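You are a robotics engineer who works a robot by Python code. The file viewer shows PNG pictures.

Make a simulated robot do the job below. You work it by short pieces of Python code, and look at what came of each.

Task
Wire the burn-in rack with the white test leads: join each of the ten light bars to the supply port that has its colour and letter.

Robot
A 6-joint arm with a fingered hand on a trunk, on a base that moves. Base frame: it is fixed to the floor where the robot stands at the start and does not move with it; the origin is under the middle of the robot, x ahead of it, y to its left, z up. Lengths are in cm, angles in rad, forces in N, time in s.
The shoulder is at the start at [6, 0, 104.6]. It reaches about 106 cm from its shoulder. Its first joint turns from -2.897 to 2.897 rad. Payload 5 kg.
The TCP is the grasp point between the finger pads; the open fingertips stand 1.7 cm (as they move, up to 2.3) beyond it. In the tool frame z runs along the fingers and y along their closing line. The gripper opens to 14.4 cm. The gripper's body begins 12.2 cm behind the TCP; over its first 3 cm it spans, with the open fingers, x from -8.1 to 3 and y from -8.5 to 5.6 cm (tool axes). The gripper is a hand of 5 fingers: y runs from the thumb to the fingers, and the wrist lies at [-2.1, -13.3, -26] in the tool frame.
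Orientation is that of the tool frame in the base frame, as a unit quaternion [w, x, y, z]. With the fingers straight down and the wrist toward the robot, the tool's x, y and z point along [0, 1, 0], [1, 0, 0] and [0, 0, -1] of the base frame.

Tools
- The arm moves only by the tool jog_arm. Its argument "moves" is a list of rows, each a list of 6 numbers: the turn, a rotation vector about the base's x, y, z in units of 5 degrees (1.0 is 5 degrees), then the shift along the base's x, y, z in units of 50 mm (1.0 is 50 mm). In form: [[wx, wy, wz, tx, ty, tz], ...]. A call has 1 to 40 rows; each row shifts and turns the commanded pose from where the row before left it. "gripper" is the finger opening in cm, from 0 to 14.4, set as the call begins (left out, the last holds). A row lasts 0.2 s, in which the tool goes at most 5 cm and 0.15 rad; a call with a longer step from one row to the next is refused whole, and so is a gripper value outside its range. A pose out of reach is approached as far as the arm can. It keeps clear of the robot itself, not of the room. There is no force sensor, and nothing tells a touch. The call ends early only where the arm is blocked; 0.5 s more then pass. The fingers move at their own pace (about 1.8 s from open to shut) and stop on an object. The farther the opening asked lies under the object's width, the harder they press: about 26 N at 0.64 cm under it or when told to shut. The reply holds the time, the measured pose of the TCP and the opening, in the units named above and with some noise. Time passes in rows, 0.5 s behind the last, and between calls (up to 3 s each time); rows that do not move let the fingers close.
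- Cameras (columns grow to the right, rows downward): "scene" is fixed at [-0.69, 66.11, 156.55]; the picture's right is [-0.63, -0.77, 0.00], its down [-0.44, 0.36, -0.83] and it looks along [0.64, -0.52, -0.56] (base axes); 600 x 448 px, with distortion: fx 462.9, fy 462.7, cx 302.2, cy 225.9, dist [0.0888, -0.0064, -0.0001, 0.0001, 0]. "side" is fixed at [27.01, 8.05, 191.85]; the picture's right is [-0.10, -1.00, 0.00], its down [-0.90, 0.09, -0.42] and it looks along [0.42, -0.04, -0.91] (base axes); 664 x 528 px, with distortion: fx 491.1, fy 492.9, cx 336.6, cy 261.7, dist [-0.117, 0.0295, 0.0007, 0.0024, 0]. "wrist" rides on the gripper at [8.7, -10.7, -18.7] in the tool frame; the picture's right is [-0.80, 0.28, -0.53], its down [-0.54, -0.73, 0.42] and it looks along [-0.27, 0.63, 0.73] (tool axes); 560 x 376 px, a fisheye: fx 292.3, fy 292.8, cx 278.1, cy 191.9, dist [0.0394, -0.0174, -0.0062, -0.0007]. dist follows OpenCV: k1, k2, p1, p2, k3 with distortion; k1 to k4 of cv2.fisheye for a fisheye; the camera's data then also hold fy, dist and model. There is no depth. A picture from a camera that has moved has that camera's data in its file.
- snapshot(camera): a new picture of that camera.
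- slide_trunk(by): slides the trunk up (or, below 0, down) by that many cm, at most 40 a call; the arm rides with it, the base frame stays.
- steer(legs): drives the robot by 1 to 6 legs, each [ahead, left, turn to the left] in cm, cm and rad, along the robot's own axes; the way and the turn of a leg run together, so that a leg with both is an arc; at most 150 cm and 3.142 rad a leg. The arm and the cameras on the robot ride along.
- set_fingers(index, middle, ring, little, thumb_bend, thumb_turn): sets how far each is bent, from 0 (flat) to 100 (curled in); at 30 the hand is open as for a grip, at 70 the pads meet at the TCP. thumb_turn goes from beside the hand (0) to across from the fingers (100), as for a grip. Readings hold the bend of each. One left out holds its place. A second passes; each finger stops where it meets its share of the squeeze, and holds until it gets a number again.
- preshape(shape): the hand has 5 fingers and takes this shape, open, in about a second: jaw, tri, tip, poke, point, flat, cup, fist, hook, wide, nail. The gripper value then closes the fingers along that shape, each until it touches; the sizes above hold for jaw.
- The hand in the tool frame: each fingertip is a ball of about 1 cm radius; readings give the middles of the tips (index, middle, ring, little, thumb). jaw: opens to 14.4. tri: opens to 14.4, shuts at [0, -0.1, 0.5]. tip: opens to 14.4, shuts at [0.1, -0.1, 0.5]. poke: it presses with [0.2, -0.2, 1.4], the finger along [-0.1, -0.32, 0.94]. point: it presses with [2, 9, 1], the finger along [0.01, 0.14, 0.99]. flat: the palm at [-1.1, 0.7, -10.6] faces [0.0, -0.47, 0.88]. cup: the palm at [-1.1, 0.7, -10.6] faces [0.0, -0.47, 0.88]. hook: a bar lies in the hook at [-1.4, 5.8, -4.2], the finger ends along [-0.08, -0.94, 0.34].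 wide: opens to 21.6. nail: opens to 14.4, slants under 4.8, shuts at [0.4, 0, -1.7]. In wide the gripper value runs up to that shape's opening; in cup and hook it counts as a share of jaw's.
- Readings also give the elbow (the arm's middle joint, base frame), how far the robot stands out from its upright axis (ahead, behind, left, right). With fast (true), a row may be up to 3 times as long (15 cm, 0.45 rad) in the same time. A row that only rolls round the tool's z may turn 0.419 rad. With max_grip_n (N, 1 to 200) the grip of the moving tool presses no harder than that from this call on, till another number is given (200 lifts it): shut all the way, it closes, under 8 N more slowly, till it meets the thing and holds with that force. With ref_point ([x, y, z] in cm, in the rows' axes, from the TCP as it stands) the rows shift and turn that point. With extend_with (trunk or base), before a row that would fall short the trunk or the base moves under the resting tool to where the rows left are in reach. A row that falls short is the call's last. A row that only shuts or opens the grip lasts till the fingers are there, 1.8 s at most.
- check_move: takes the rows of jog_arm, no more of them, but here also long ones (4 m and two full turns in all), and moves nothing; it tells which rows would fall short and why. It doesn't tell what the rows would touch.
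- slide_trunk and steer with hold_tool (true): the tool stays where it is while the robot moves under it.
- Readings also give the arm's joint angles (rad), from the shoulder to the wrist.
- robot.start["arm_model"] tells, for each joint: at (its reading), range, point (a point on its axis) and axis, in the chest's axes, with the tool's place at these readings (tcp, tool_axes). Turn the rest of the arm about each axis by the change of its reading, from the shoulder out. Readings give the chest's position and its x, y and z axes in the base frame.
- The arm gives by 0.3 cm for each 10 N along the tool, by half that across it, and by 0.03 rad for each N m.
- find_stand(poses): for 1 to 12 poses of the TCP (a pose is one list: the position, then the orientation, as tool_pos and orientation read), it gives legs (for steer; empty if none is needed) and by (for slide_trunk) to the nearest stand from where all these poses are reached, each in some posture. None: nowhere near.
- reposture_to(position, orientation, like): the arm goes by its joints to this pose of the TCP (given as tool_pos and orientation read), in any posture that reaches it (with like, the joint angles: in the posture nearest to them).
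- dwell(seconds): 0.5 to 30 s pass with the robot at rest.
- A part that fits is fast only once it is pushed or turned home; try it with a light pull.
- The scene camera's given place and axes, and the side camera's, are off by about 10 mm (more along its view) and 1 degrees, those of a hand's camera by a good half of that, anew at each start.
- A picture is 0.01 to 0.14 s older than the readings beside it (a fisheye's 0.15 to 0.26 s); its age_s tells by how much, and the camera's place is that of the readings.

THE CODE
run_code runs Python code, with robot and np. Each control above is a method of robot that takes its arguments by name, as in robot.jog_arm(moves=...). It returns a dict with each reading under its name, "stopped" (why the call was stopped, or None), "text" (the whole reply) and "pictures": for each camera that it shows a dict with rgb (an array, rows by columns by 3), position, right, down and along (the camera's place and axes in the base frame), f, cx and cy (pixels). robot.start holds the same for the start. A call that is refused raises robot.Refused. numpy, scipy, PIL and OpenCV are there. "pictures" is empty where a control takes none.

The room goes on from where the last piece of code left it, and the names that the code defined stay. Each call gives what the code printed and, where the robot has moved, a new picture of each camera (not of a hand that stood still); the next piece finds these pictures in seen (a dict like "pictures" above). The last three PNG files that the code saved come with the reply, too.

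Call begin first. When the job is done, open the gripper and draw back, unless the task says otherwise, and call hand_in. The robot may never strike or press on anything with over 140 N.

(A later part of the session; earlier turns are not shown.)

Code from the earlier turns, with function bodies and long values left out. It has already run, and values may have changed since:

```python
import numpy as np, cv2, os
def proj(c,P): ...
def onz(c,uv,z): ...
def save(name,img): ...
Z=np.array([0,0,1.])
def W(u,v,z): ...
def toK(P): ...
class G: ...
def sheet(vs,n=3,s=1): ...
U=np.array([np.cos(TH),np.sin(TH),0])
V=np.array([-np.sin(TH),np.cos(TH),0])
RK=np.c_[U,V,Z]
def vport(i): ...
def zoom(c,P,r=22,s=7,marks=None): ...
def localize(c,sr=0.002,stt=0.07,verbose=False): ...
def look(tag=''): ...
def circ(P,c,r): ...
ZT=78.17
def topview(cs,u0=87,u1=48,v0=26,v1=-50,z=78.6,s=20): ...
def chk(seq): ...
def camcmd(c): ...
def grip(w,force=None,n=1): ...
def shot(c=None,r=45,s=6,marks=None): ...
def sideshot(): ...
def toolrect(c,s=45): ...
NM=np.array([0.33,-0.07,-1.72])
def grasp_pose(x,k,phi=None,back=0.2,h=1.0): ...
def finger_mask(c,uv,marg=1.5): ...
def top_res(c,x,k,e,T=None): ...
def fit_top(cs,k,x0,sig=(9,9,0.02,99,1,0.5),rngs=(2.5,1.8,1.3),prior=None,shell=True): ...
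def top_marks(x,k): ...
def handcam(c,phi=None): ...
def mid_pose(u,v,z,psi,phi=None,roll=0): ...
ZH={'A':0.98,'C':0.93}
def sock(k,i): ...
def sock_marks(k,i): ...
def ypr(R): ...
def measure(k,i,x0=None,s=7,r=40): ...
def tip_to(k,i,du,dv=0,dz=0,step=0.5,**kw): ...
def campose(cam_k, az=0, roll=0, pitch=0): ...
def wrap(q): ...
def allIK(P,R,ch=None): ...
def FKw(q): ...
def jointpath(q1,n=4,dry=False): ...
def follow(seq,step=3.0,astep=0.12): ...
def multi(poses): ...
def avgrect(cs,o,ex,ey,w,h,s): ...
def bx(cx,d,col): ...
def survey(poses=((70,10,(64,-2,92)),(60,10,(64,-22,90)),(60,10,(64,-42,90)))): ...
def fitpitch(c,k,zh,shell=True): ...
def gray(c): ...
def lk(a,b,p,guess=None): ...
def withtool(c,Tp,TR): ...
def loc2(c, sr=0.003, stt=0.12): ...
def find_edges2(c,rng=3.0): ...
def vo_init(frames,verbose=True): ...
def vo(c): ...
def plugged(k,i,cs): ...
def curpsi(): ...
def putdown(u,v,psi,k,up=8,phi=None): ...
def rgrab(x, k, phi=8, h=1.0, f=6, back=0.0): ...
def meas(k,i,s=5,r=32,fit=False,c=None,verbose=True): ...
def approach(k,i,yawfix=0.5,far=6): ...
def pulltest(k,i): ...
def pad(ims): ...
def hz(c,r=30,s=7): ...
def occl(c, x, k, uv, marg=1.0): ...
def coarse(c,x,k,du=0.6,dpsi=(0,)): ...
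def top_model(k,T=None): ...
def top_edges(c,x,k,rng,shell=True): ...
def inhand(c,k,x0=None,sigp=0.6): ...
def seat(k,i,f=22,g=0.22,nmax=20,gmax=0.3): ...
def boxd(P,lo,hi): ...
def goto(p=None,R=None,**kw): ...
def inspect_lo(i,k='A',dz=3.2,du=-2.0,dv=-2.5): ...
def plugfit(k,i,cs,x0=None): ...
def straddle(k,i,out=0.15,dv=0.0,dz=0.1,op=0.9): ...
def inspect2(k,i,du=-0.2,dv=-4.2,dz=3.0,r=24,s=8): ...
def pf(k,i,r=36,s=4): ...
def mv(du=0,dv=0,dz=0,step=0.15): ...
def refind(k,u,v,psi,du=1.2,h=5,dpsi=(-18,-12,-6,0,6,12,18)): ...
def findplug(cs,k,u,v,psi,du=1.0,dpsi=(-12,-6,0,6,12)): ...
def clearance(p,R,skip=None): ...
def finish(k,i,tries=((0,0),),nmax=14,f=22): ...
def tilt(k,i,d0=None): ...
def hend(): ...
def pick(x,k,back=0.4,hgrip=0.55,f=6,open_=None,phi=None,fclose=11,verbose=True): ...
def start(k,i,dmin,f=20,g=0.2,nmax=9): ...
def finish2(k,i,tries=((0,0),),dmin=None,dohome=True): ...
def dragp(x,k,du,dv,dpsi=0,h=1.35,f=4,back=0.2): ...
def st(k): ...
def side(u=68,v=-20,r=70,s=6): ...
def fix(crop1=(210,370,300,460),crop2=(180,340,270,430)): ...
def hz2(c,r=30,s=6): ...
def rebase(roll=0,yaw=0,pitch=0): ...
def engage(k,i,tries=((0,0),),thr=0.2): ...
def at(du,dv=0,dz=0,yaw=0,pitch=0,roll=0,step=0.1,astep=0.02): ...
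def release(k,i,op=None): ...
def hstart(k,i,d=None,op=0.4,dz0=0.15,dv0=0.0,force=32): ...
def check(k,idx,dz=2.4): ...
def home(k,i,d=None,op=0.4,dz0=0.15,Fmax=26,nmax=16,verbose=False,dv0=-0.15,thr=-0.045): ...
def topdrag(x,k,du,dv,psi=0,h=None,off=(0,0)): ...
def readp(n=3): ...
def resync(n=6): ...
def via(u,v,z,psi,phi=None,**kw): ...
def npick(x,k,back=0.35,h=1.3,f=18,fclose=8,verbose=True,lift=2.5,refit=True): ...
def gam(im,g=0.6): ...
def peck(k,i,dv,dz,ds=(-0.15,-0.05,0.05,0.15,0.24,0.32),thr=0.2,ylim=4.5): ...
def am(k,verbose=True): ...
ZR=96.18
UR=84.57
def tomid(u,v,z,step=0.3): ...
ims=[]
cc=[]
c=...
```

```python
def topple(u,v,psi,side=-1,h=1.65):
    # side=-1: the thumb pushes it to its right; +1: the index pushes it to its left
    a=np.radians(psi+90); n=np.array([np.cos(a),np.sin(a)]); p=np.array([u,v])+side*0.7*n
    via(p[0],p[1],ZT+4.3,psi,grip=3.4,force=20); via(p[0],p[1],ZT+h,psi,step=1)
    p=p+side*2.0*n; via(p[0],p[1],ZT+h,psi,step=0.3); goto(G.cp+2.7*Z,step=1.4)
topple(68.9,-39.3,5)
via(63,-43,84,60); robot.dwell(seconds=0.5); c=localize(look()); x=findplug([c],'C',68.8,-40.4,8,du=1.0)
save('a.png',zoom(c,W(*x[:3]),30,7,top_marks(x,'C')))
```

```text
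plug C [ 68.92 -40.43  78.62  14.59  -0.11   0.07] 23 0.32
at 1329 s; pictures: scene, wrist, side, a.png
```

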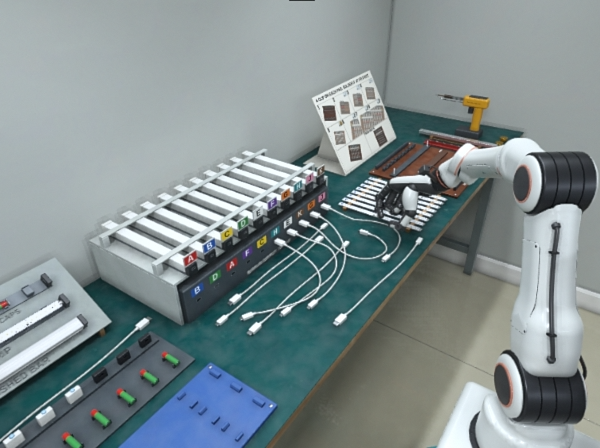

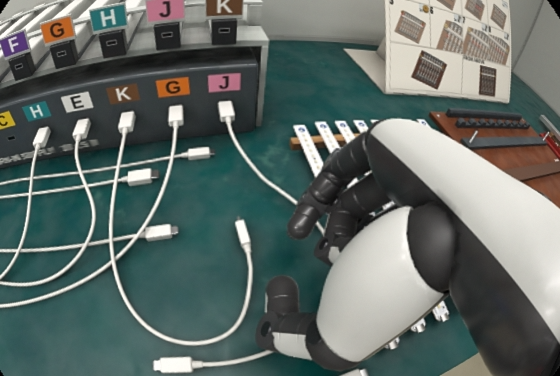

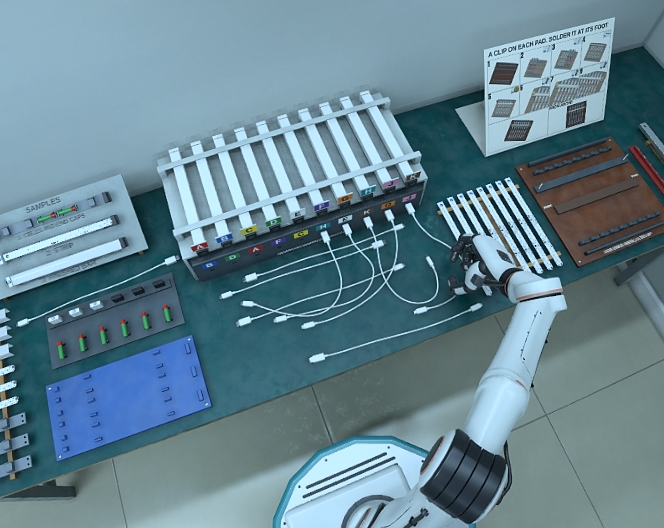

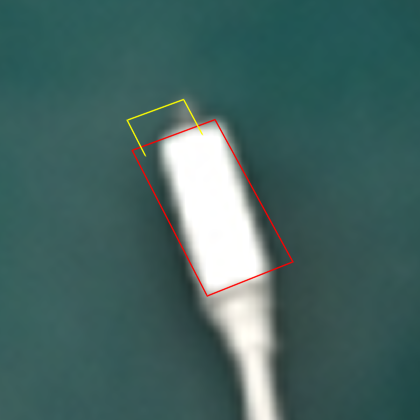

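```python
xe=np.array([68.9,-40.5,78.62,12,0,0])
via(xe[0],xe[1],ZT+4.3,12,grip=2.2,force=20); P,R=grasp_pose(xe,'C',back=0.1,h=1.5); goto(P,R,step=1.4); P,R=grasp_pose(xe,'C',back=0.1,h=0.95); goto(P,R,step=0.4)
grip(0,9,5); ims=[hz2(look(),30,6)]; goto(G.cp+3*Z,step=1)
goto(*mid_pose(68,-38,ZT+4.5,10,roll=50),step=1,astep=0.1); goto(*mid_pose(68,-38,ZT+4.0,10,roll=50),step=0.5); ims.append(hz2(look(),30,6))
grip(2.8,20,4); goto(G.cp+2.5*Z,step=1.2); goto(*mid_pose(66,-38,ZT+7,10)); via(63,-43,84,60); robot.dwell(seconds=0.5); c=localize(look()); ims.append(zoom(c,W(68,-39,78.6),36,5))
save('a.png',sheet(pad(ims),3))
```

```text
at 1347 s; pictures: scene, wrist, side, a.png
```

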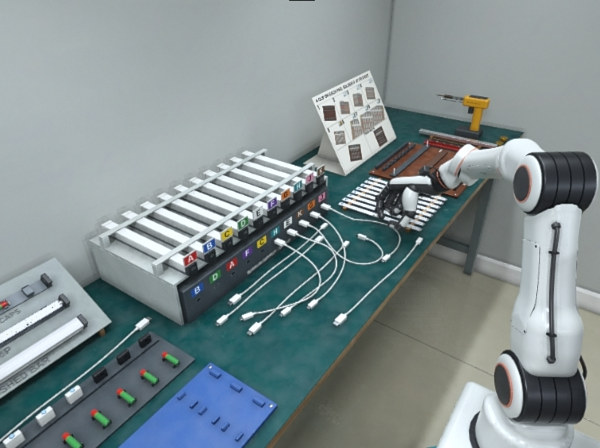

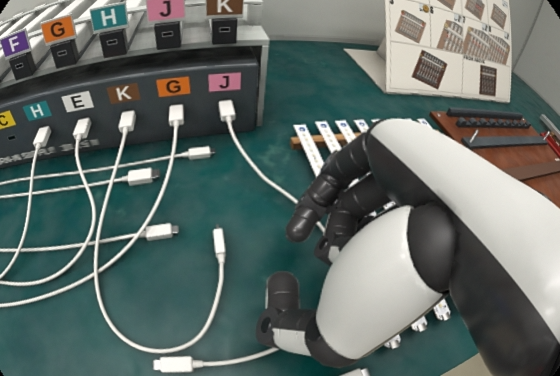

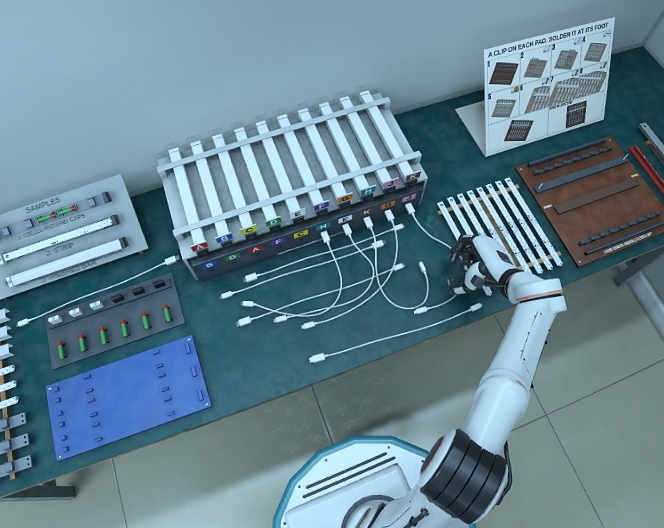

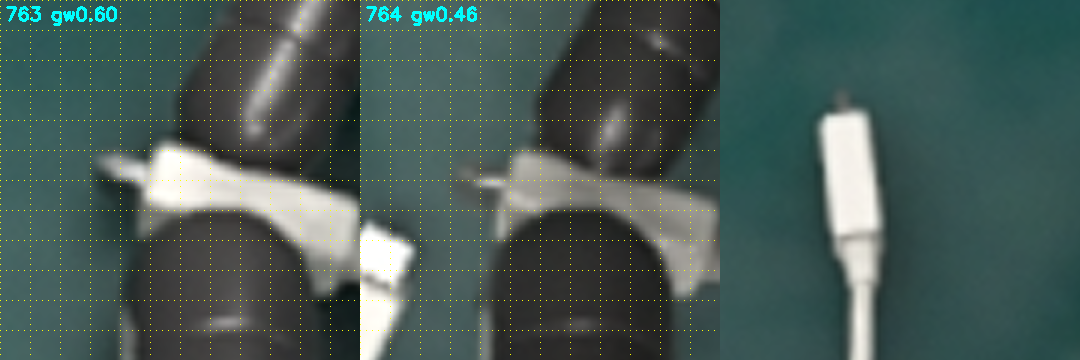

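```python
pe=toK(onz(c,np.array([proj(c,W(68,-39,78.6))[0]+(np.array([130,175])-180)/5.]),79.3)[0]); print(pe)
xe=np.array([pe[0],pe[1],78.62,-5,0,0])
via(xe[0],xe[1],ZT+4.3,-5,grip=2.2,force=20); P,R=grasp_pose(xe,'C',back=0.2,h=1.5); goto(P,R,step=1.4); ims=[hz2(look(),30,6)]; P,R=grasp_pose(xe,'C',back=0.2,h=0.95); goto(P,R,step=0.4)
grip(0,10,5); ims.append(hz2(look(),30,6)); goto(G.cp+3*Z,step=1)
via(66,-37,104,0,step=2); goto(*mid_pose(66,-37,104,0,roll=58),astep=0.1); robot.dwell(seconds=1)
goto(*mid_pose(68,-38.5,ZT+8,0,roll=58),step=1.5); goto(*mid_pose(68,-38.5,ZT+4.4,0,roll=58),step=0.8); ims.append(hz2(look(),30,6))
grip(2.8,20,4); goto(G.cp+2.5*Z,step=1.2); goto(*mid_pose(66,-38,ZT+7,10)); via(63,-43,84,60); robot.dwell(seconds=0.5); c=localize(look()); ims.append(zoom(c,W(68,-39,78.6),36,5))
save('a.png',sheet(pad(ims),4))
```

```text
[ 67.858 -38.075  79.3  ]
at 1374 s; pictures: scene, wrist, side, a.png
```

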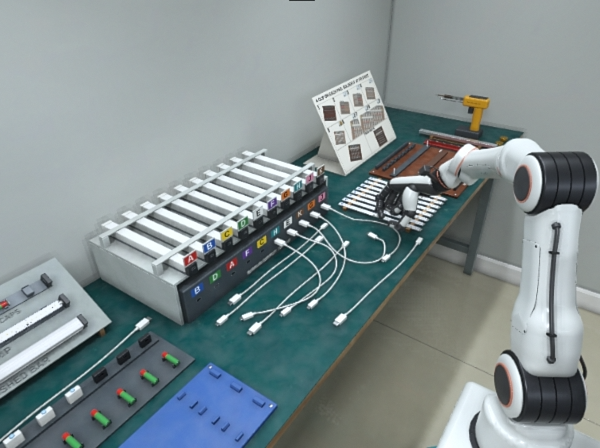

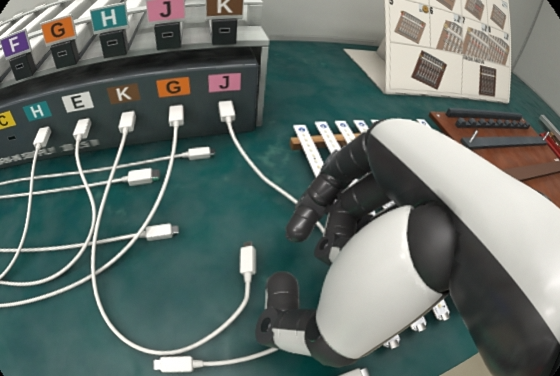

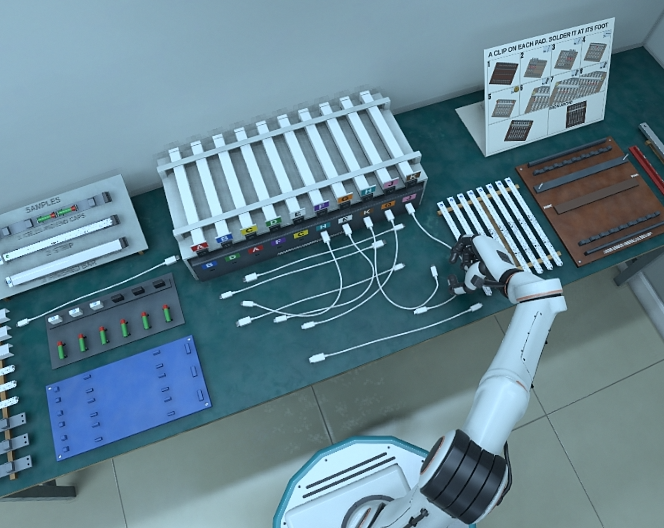

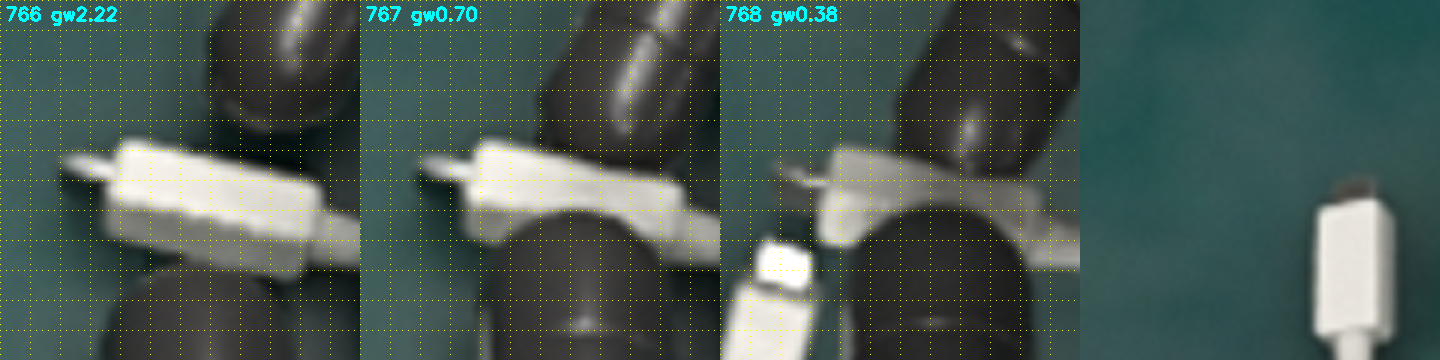

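```python
x=findplug([c],'C',66.4,-40.8,0,du=1.0); x[1]-=0.1
ims=npick(x,'C',back=0.4,h=1.38,f=14,refit=False)
save('a.png',sheet(pad(ims),3))
```

```text
plug C [ 65.84 -40.29  78.62 -12.06   0.04  -0.05] 37 0.35
e [0.01 0.17 0.1 ] refit [-0.01 -0.08  0.    1.24  0.01  0.03] 39 0.26
 down gw 1.38 h 1.38 inhand [-0.12 -0.06 -1.3 ] 26 [ 0.46  1.4  -1.83  0.43 -1.48 -1.99]
 shut gw 0.78 h 1.31 inhand [-0.19 -0.02  0.46] 21 [ 0.41  1.42 -1.44  0.45 -1.51 -1.95]
 firm gw 0.69 h 1.32 inhand [-0.16 -0.05  0.12] 26 [ 0.5   1.46 -1.52  0.36 -1.45 -1.86]
h [1.38 1.38 1.31 1.32] ZH 0.78
 up gw 0.69 h 1.95 inhand [-0.15 -0.04 -0.49] 23 [ 0.5   1.46 -1.52  0.36 -1.45 -1.86]
 lift gw 0.69 h 3.73 inhand [-0.16 -0.04 -0.75] 21 [ 0.5   1.46 -1.52  0.36 -1.45 -1.86]
at 1385 s; pictures: scene, wrist, side, a.png
```

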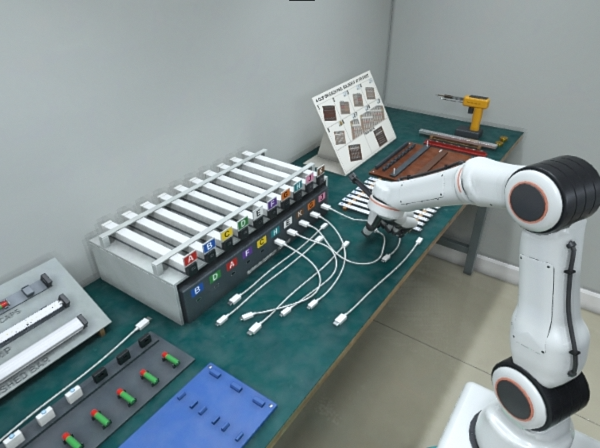

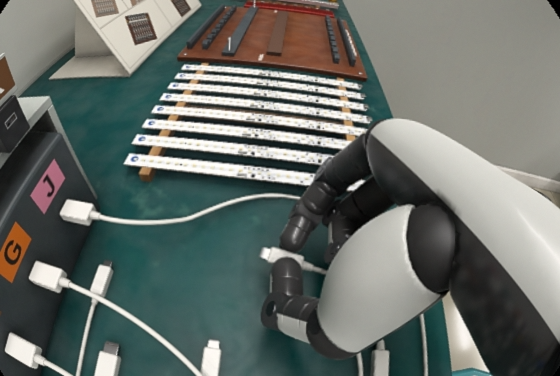

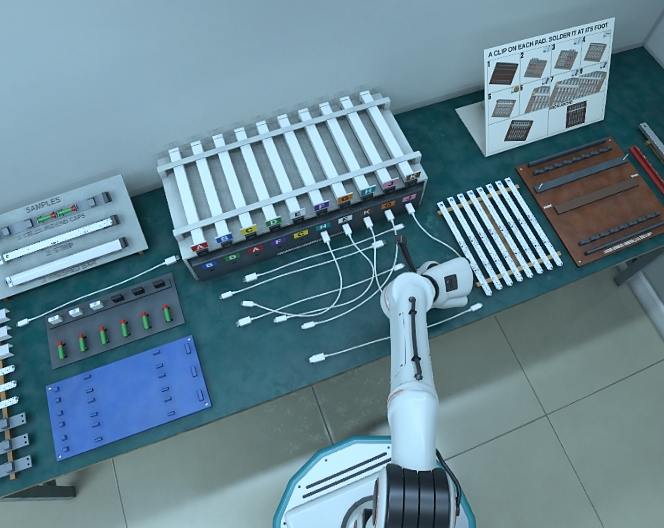

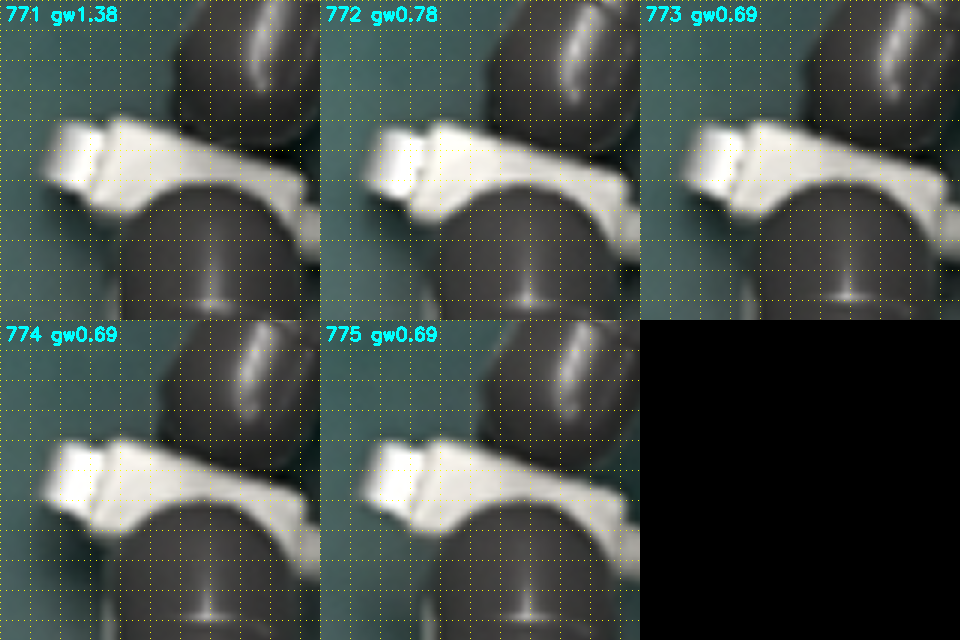

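```python
ims=[]
goto(G.cp-2.3*Z,step=0.8)
for dz in (0.2,0.12,0.12,0.12):
    goto(G.cp-dz*Z,step=0.1,check=False,tol=1.2); c=st('C'); print(round(toK(G.p+G.R@NM)[2]-ZT,2),round(toK(G.cp+G.cR@NM)[2]-ZT,2)); ims.append(hz2(c,27,6)[:320,:320])
save('a.png',sheet(pad(ims),4))
```

```text
gw 0.66 inhand [-0.15  0.07 -4.25] 24 [ 0.5   1.46 -1.52  0.39 -1.44 -1.86]
1.37 1.28
gw 0.69 inhand [-0.12  0.06 -3.73] 20 [ 0.5   1.46 -1.52  0.39 -1.44 -1.86]
1.33 1.16
gw 0.71 inhand [-0.09  0.05 -3.22] 23 [ 0.47  1.43 -1.7   0.39 -1.44 -1.86]
1.45 1.04
gw 0.71 inhand [-0.09  0.01 -2.88] 16 [ 0.54  1.24 -1.65  0.4  -1.41 -1.86]
1.17 0.92
at 1389 s; pictures: scene, wrist, side, a.png
```

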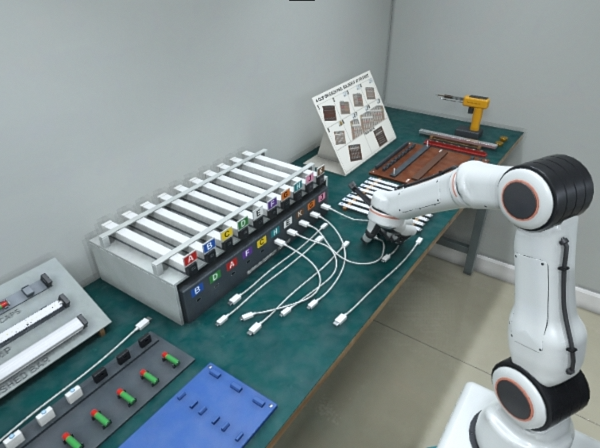

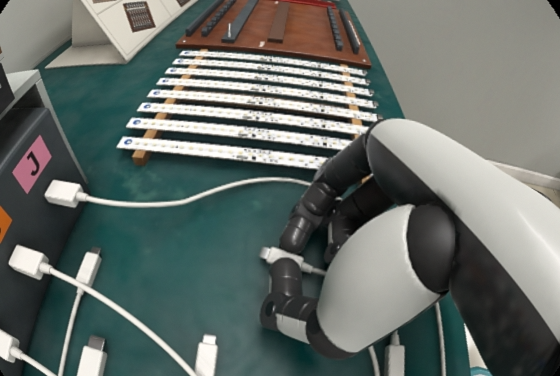

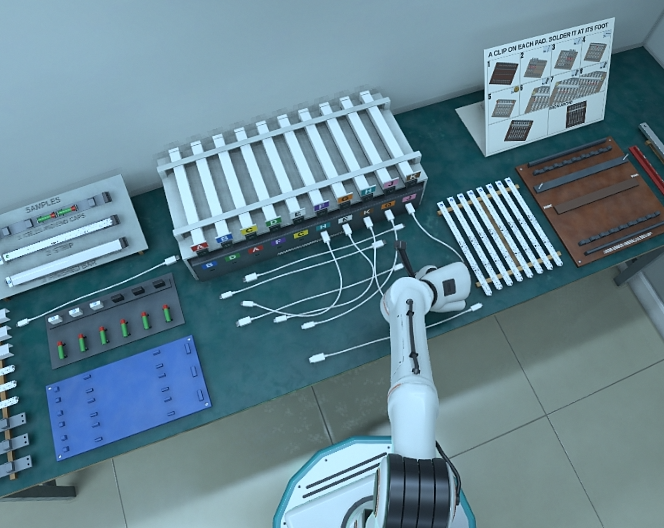

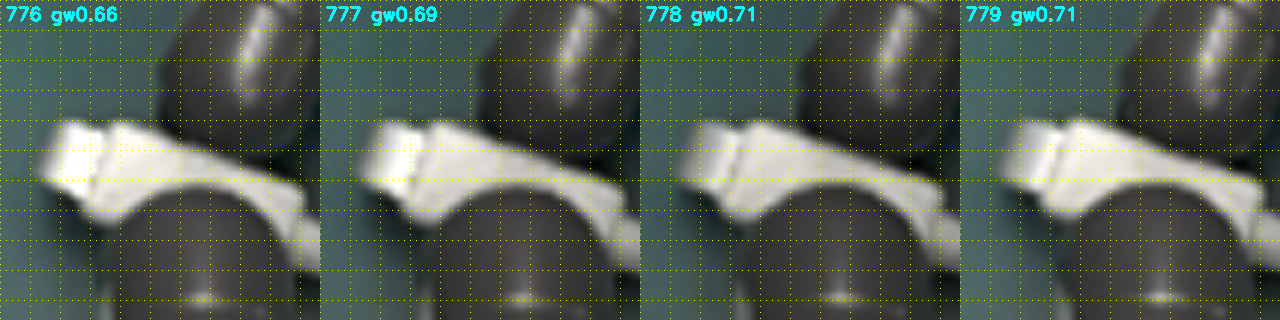

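```python
goto(G.cp+3*Z,step=0.8,check=False,tol=1.2)
via(66,-37,104,0,step=2); goto(*mid_pose(66,-37,104,0,roll=24),astep=0.1); robot.dwell(seconds=1)
goto(*mid_pose(68,-38.7,ZT+7,0,roll=24),step=1.5); goto(*mid_pose(68,-38.7,ZT+2.7,0,roll=24),step=0.8); ims=[hz2(look(),30,6)]
grip(2.8,20,4); goto(G.cp+2.5*Z,step=1.2); goto(*mid_pose(66,-38,ZT+7,10)); via(63,-43,84,60); robot.dwell(seconds=0.5); c=localize(look())
x=findplug([c],'C',68,-39.4,0,du=1.5,dpsi=(-18,-12,-6,0,6,12,18)); ims.append(zoom(c,W(*x[:3]),30,6))
x,i2=refind('C',x[0],x[1],x[3],du=0.6); ims.append(i2)
save('a.png',sheet(pad(ims),3))
```

```text
plug C [ 67.73 -38.77  78.62  -4.97   0.28  -0.04] 45 0.11
plug C [ 67.82 -38.85  78.62  -6.23  -0.02   0.12] 29 0.15
at 1411 s; pictures: scene, wrist, side, a.png
```

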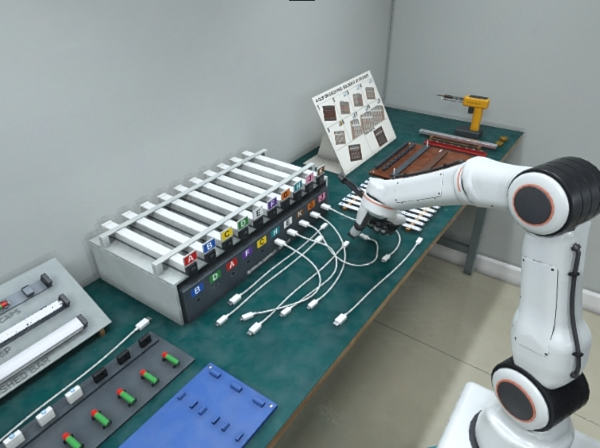

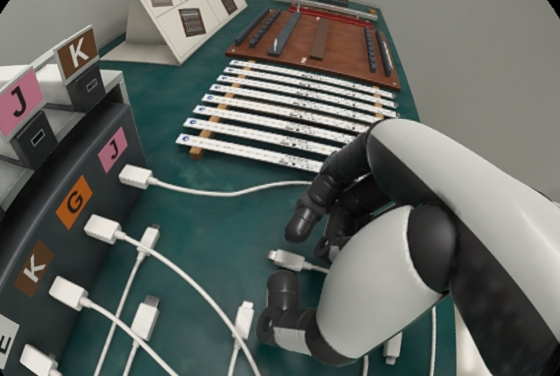

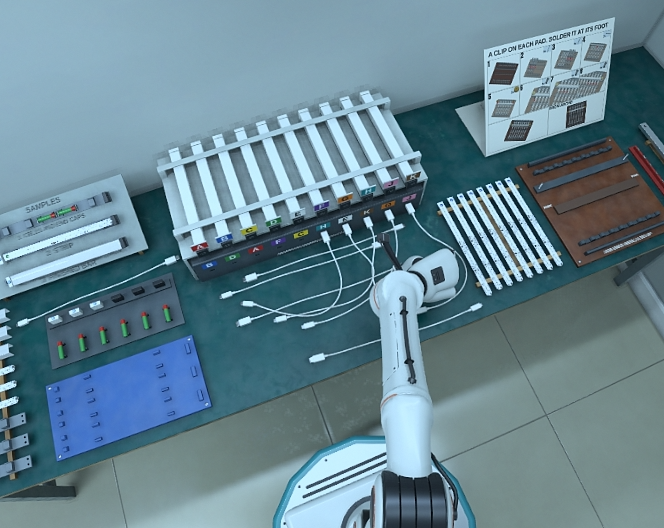

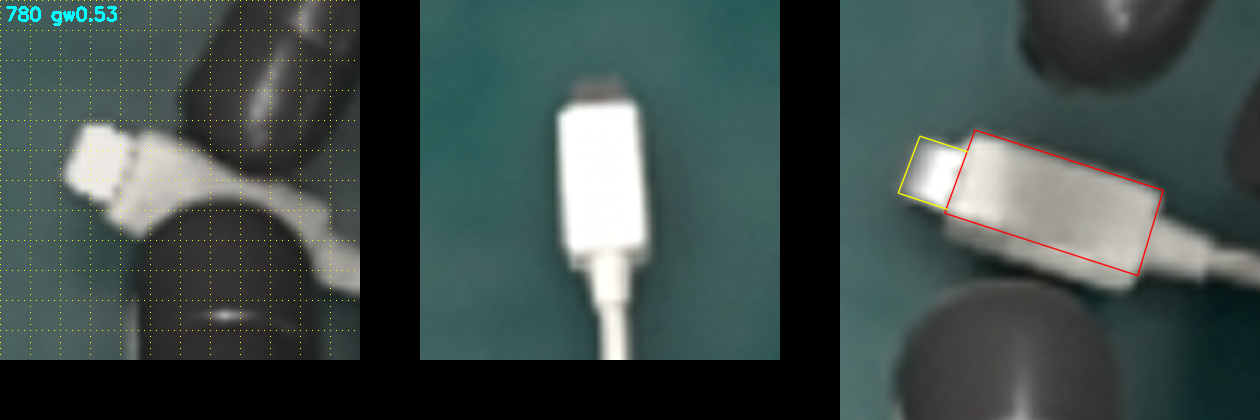

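```python
ZH['C']=1.04
ims=pick(x,'C',back=0.45,f=26,fclose=26,hgrip=0.5)
for p in [(68,-37,82,15),(67,-40,83,-10),(68,-38.5,81,-5)]:
    via(*p,step=1.5); robot.dwell(seconds=1.5); ims.append(hz2(st('C'),27,6)[:320,:320])
save('a.png',sheet(pad(ims),3))
```

```text
refit [-0.01 -0.02 -0.    1.26 -0.    0.17] 35 0.25
 down gw 1.66 h 0.98 inhand [-0.16 -0.15 -2.13] 36 [ 0.37  1.95 -1.57  0.32 -1.91 -1.8 ]
 shut gw 0.95 h 0.90 inhand [-0.16  0.06  1.09] 23 [ 0.51  1.32 -1.71  0.4  -1.64 -1.79]
 wait gw 0.81 h 0.92 inhand [-0.12  0.09  2.09] 26 [ 0.5   1.19 -1.61  0.4  -1.64 -1.79]
 up.2 gw 0.76 h 0.94 inhand [-0.13  0.09  2.51] 26 [ 0.49  1.32 -1.61  0.4  -1.49 -1.92]
 up.4 gw 0.68 h 0.95 inhand [-0.16  0.07  5.95] 24 [ 0.49  1.32 -1.61  0.25 -1.47 -1.92]
 up1.2 gw 0.68 h 1.64 inhand [-0.15  0.07  5.14] 24 [ 0.49  1.32 -1.61  0.25 -1.47 -1.92]
 lift gw 0.68 h 3.17 inhand [-0.15  0.11  3.54] 25 [ 0.49  1.32 -1.61  0.25 -1.47 -1.92]
gw 0.72 inhand [-0.15  0.07  3.77] 24 [ 0.49  1.32 -1.61  0.42 -1.47 -1.86]
gw 0.65 inhand [-0.09  0.08  1.08] 22 [ 0.54  1.3  -1.61  0.51 -1.45 -1.82]
gw 0.75 inhand [-0.09  0.08  1.06] 24 [ 0.5   1.29 -1.62  0.51 -1.45 -1.82]
at 1427 s; pictures: scene, wrist, side, a.png
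```

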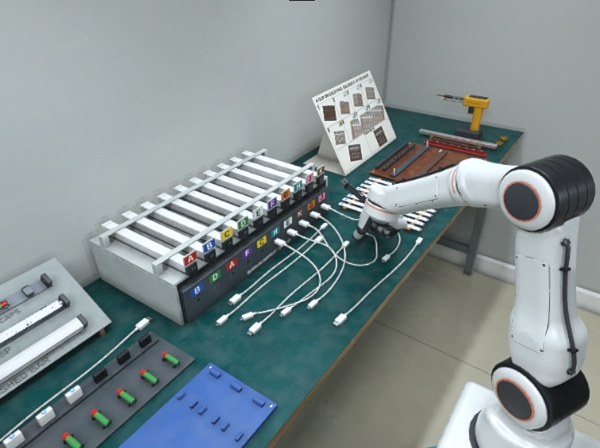

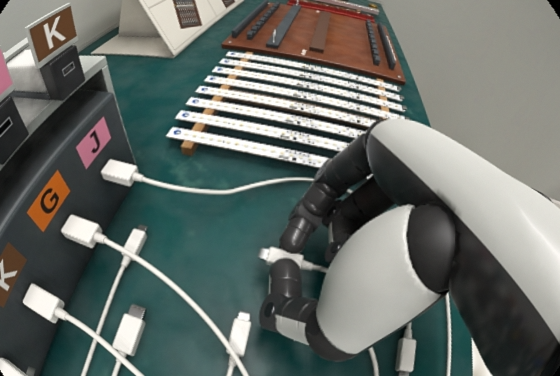

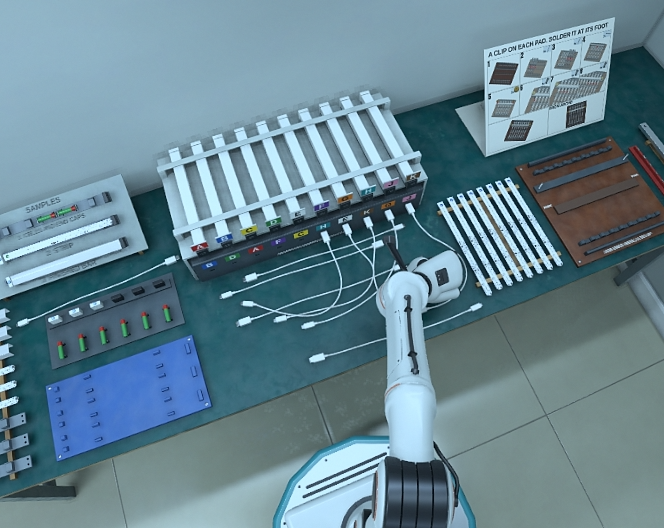

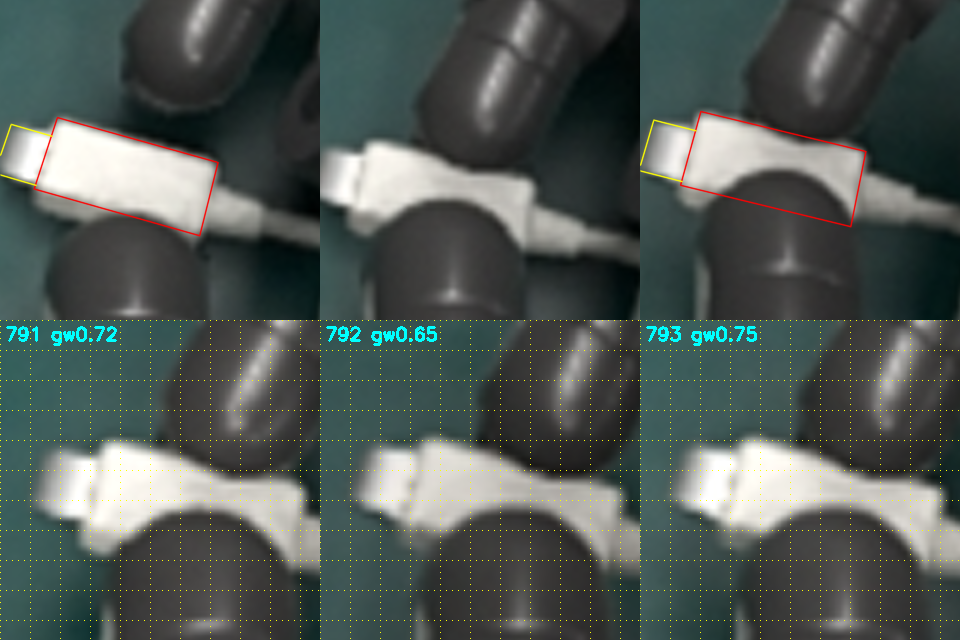

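```python
ZH['C']=1.0; G.xi[2]=1.0; ims=[]
for p in [(69,-40,87,0),(73,-40.5,93,0)]:
    via(*p,step=1.5); ims.append(hz2(st('C'),27,6)[:320,:320])
ims.append(approach('C',9)); ims.append(hz2(G.views[-1],27,6)[:320,:320])
save('a.png',sheet(pad(ims),4))
```

```text
gw 0.72 inhand [-0.03  0.07  2.6 ] 25 [ 0.65  1.29 -1.64  0.37 -1.63 -1.72]
gw 0.72 inhand [-0.07  0.07  1.66] 21 [ 0.43  1.34 -1.6   0.37 -1.63 -1.72]
inhand [-0.12  0.09  1.    1.76 -0.02  0.17] 28 0.36 gw 0.72
vo 119 off [-0.14  0.08 -0.17] [-0.12 -0.22 -0.02]
 cmd [-0.5 -0.   0. ] give [ 0.1  -0.04  0.02] 119 | hand [-0.11  0.08  1.61] 30 | tip [-0.53  0.04 -0.14]
at 1438 s; pictures: scene, wrist, side, a.png
```

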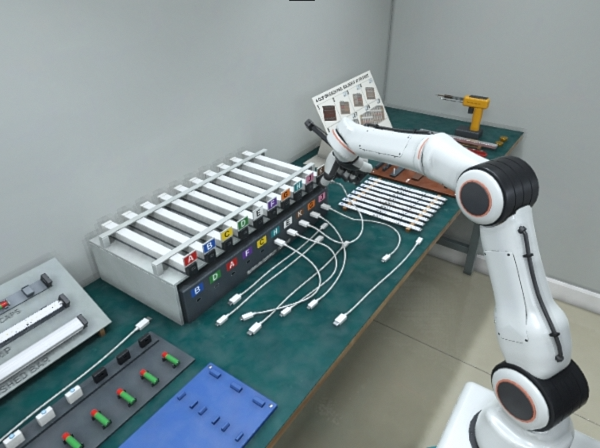

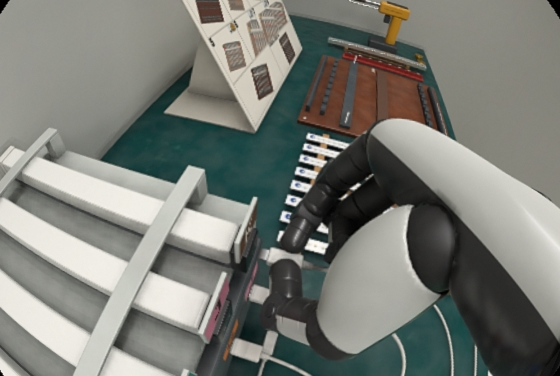

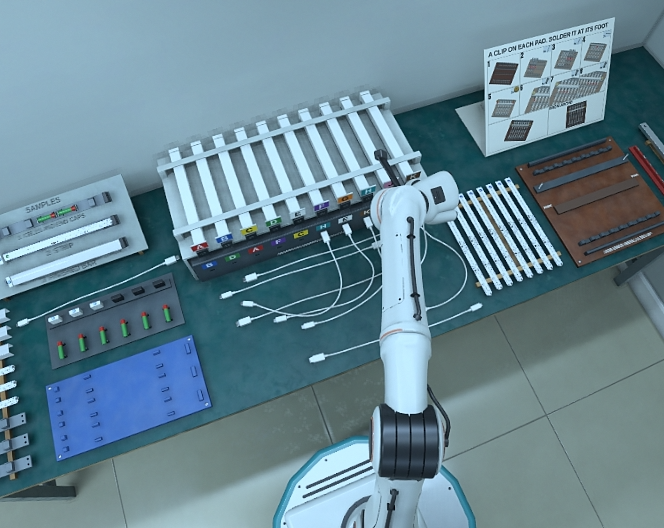

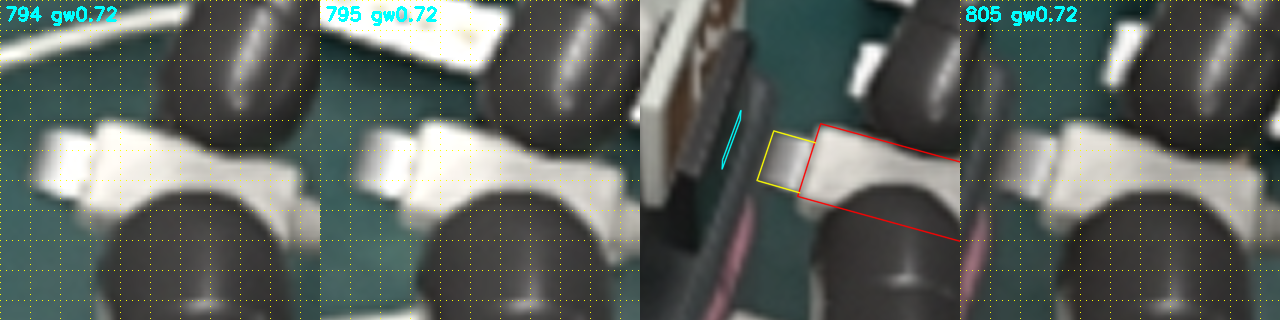

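```python
ok,b=peck('C',9,0.02,0.05,ds=(-0.12,0.0,0.1,0.18,0.26,0.34,0.42),thr=0.2,ylim=5); print(ok,G.xi.round(2))
def big(k,i):
    c=G.m['c']; return [gam(zoom(c,W(*sock(k,i))-1.3*U,26,8,sock_marks(k,i)+top_marks(G.m['xw'],k))),gam(zoom(c,W(*sock(k,i))-1.3*U,26,8))]
save('a.png',sheet(big('C',9),2))
```

```text
peck 0.02 0.05
   -0.12:(-0.20 0.00 0.07 y-0.1 g-0.01) 0.00:(-0.08 0.00 0.07 y-0.1 g-0.00) 0.10:(0.04 -0.05 0.05 y0.4 g0.00) 0.18:(0.04 -0.03 0.08 y1.2 g-0.06) 0.26:(-0.02 -0.05 0.06 y1.2 g-0.13)
False [-0.23  0.07  1.    2.68  0.    0.05]
at 1443 s; pictures: scene, wrist, side, a.png
```

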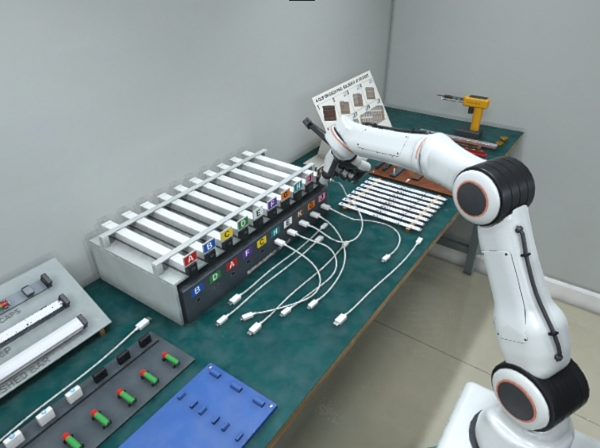

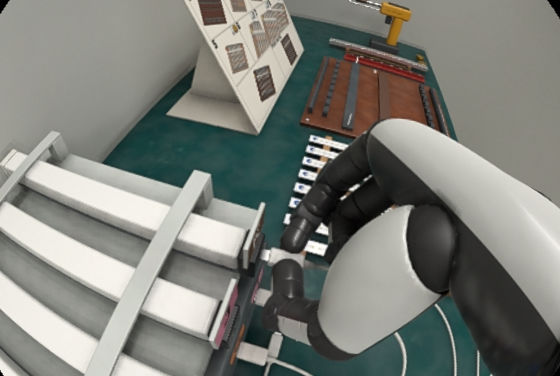

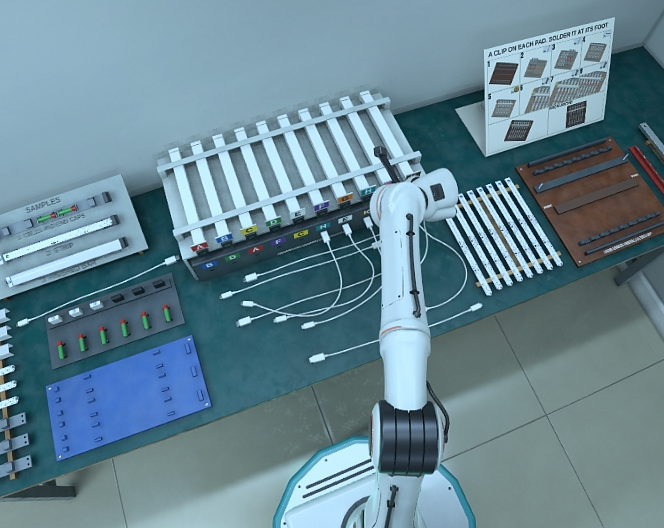

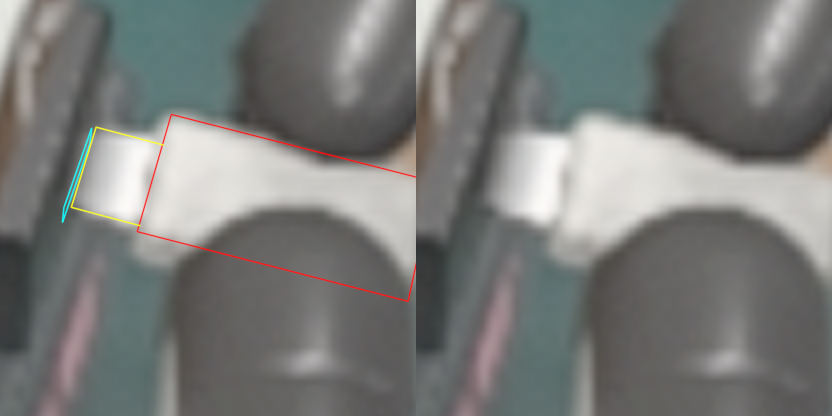

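```python
ims=[]
for t in (-0.12,0.2,-0.28):
    ok,b=peck('C',9,0.5*t+0.02,t,ds=(-0.1,0.02,0.12,0.2,0.28,0.36,0.44),thr=0.2,ylim=5); print(ok,G.xi.round(2)); ims+=big('C',9)[:1]
    if ok or ok is None: break
save('a.png',sheet(ims,3))
```

```text
peck -0.039999999999999994 -0.12
   -0.10:(-0.19 -0.06 -0.19 y-0.0 g0.03) 0.02:(-0.05 0.01 -0.21 y1.6 g0.06) 0.12:(0.13 0.03 -0.10 y1.7 g0.12) 0.20:(0.13 -0.00 -0.16 y2.2 g0.04) 0.28:(0.16 -0.04 -0.19 y2.9 g-0.06) 0.36:(0.19 0.01 -0.12 y3.5 g-0.11) 0.44:(0.18 0.02 -0.11 y3.7 g-0.15)
False [-0.15  0.14  1.    5.7  -0.02  0.14]
peck 0.12000000000000001 0.2
   -0.10:(-0.34 0.55 0.19 y9.3 g-0.00)
False [-0.09  0.32  1.    2.93 -0.01  0.07]
peck -0.12000000000000001 -0.28
   -0.10:(-0.27 -0.09 -0.29 y0.1 g-0.11) 0.02:(-0.08 -0.06 -0.29 y0.2 g-0.03) 0.12:(-0.01 -0.08 -0.32 y-0.4 g-0.00) 0.20:(-0.01 -0.12 -0.27 y-0.5 g0.01) 0.28:(0.01 -0.14 -0.29 y-1.1 g-0.01)
False [-0.32  0.3   1.    5.   -0.    0.08]
at 1463 s; pictures: scene, wrist, side, a.png
```

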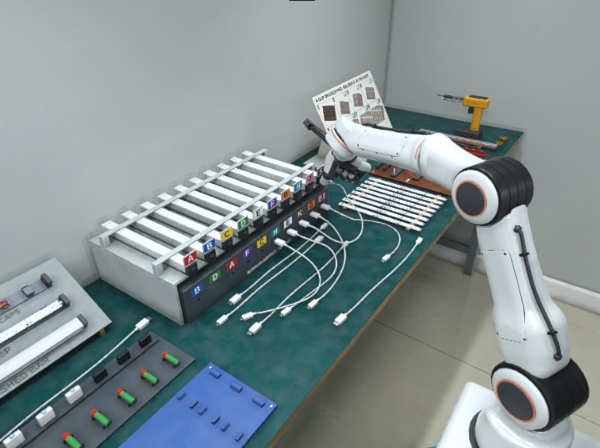

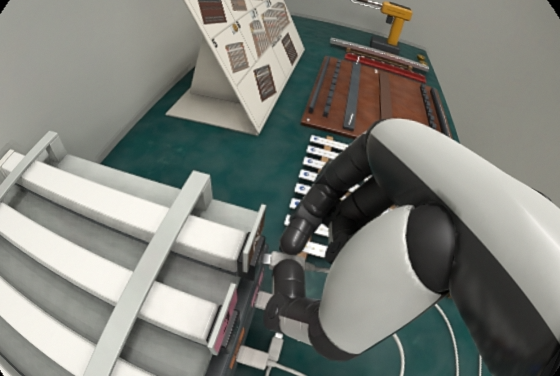

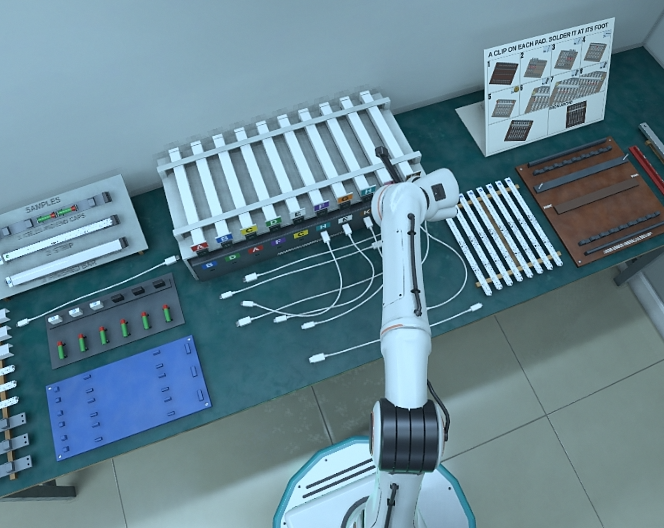

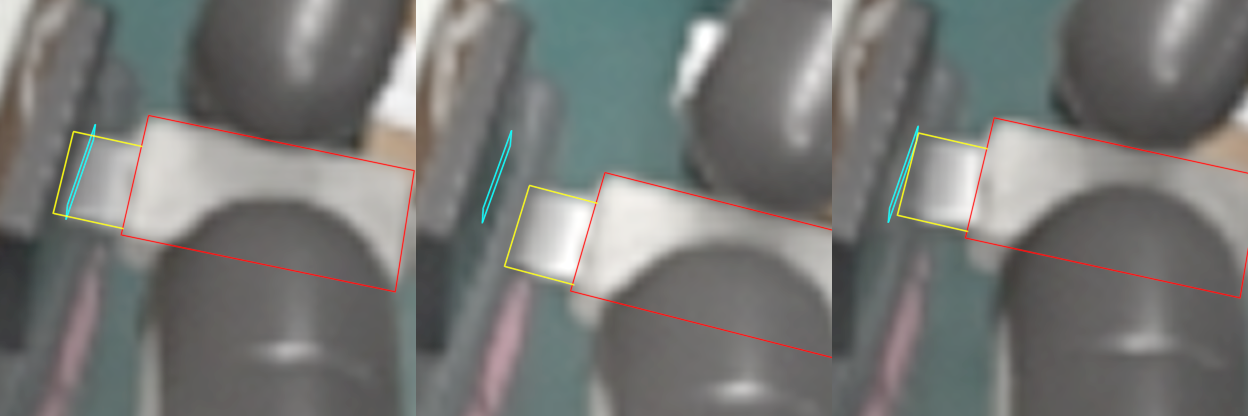

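```python
goto(G.cp-1.5*U,step=0.7,check=False); via(72,-40,93,0,step=1.5); via(68,-38.8,85,0,step=1.5); via(68,-38.8,ZT+1.7,0,step=0.9)
grip(2.4,20,4); goto(G.cp+2.7*Z,step=1.2)
x,i2=refind('C',68.1,-38.8,0,du=1.0)
save('a.png',i2)
```

```text
plug C [ 68.27 -38.86  78.62  -1.47  -0.01   0.1 ] 27 0.1
at 1473 s; pictures: scene, wrist, side, a.png
```

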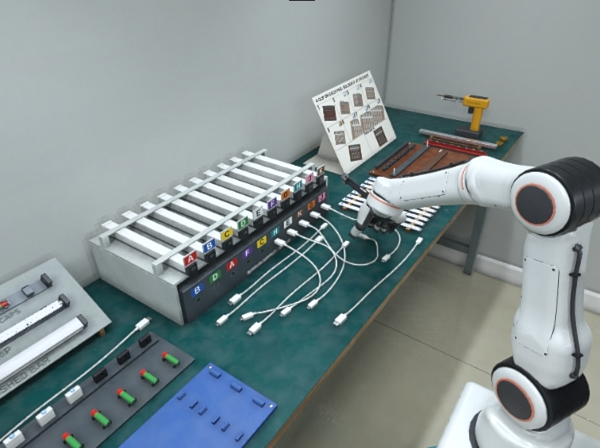

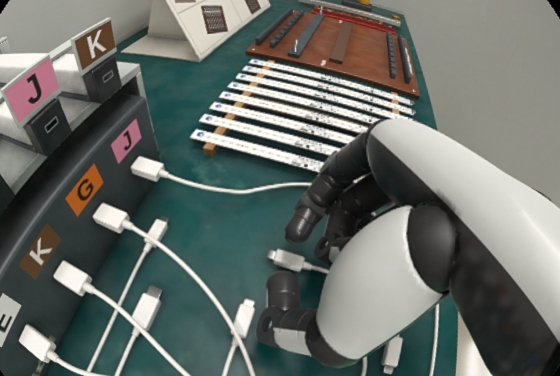

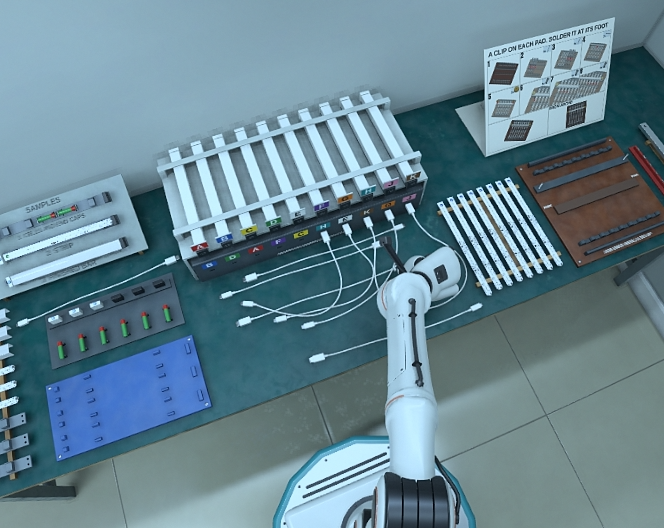

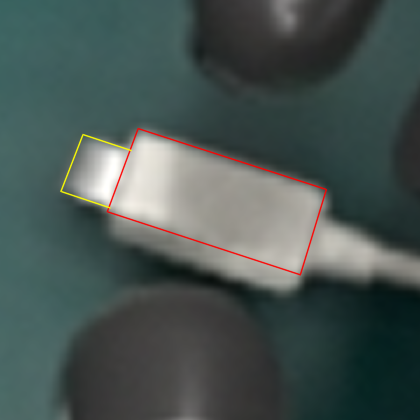

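```python
def peck(k,i,dv,dz,ds=(-0.1,0.02,0.12,0.2,0.28,0.36),thr=0.11,ylim=5):
    at(-0.42,dv,dz); ims=[]
    for du in (-0.34,-0.3,-0.27):
        at(du,dv,dz); meas(k,i,verbose=False); e=G.m['off'][1:]-np.array([dv,dz])
        if G.m['n']<10: print('lost'); return None,ims
        G.p0=G.p0-RK@np.r_[0.6*(G.m['depth']-du),0.6*e]
        if np.abs(e).max()<0.035: break
    x0=G.m['x'].copy(); log=[]; dd=[]
    for d in ds:
        at(d,dv,dz); im=meas(k,i,verbose=False); dx=G.m['x']-x0; o=G.m['off']; dd.append(o[0])
        log.append('%.2f:(%.2f %.2f %.2f y%.1f g%.2f)'%(d,o[0],o[1],o[2],dx[3],G.m['give'][0]))
        ok=len(dd)>1 and (min(dd[-2:])>thr or dd[-1]>thr+0.07)
        if ok or abs(dx[3])>ylim or d-o[0]>0.2 or G.m['n']<10: break
    print('peck',dv,dz,'hand',x0[[0,1,3]].round(2),' '.join(log))
    if ok: G.p0=G.p0+dv*V+dz*Z; G.x0=x0
    return ok,[gam(im)]
ZH['C']=1.13
ims=pick(x,'C',back=0.55,f=26,fclose=26,hgrip=0.5)
for p in [(69,-40,87,0),(73,-40.5,93,0)]: via(*p,step=1.5)
ims.append(approach('C',9))
ok,b=peck('C',9,0.0,0.0); print(ok); ims+=big('C',9)[:1]
save('a.png',sheet(pad(ims),3))
```

```text
refit [-0.02 -0.05 -0.    0.58 -0.01  0.13] 31 0.18
 down gw 1.73 h 0.97 inhand [ 0.01 -0.12 -1.31] 39 [ 0.42  1.83 -1.63  0.44 -1.92 -1.82]
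 shut gw 0.97 h 0.78 inhand [ 0.15 -0.01  4.54] 23 [ 0.58  1.31 -1.63  0.37 -1.52 -1.83]
 wait gw 0.74 h 0.76 inhand [0.16 0.01 6.86] 22 [ 0.97  1.2  -1.57  0.52 -1.39 -1.92]
 up.2 gw 0.71 h 0.87 inhand [0.17 0.03 6.65] 25 [ 0.97  1.2  -1.57  0.49 -1.48 -1.93]
 up.4 gw 0.71 h 0.87 inhand [0.22 0.06 5.1 ] 24 [ 0.53  1.2  -1.65  0.55 -1.52 -1.8 ]
 up1.2 gw 0.62 h 1.88 inhand [ 0.5   0.07 -5.48] 17 [ 0.48  1.23 -1.54  0.73 -1.54 -1.78]
 lift gw 0.52 h 3.19 inhand [ 0.48  0.13 -7.65] 23 [ 0.43  1.27 -1.58  0.63 -1.54 -1.71]
inhand [ 0.38  0.39  1.13 -3.85 -0.01  0.19] 21 0.27 gw 0.38
vo 126 off [-0.16  0.08 -0.15] [-0.18 -0.04 -0.08]
 cmd [-0.5 -0.   0. ] give [-0.02  0.01 -0.01] 126 | hand [ 0.32  0.37 -1.44] 20 | tip [-0.74  0.15 -0.15]
peck 0.0 0.0 hand [ 0.1   0.38 -1.97] -0.10:(-0.04 -0.05 -0.10 y-0.2 g0.13) 0.02:(-0.05 -0.04 -0.06 y-0.2 g0.00) 0.12:(0.06 -0.04 0.00 y0.5 g0.01) 0.20:(0.05 -0.04 -0.00 y-0.3 g-0.05) 0.28:(0.09 -0.07 0.02 y-1.5 g-0.06) 0.36:(0.07 -0.07 0.02 y-1.3 g-0.13)
False
at 1500 s; pictures: scene, wrist, side, a.png
```

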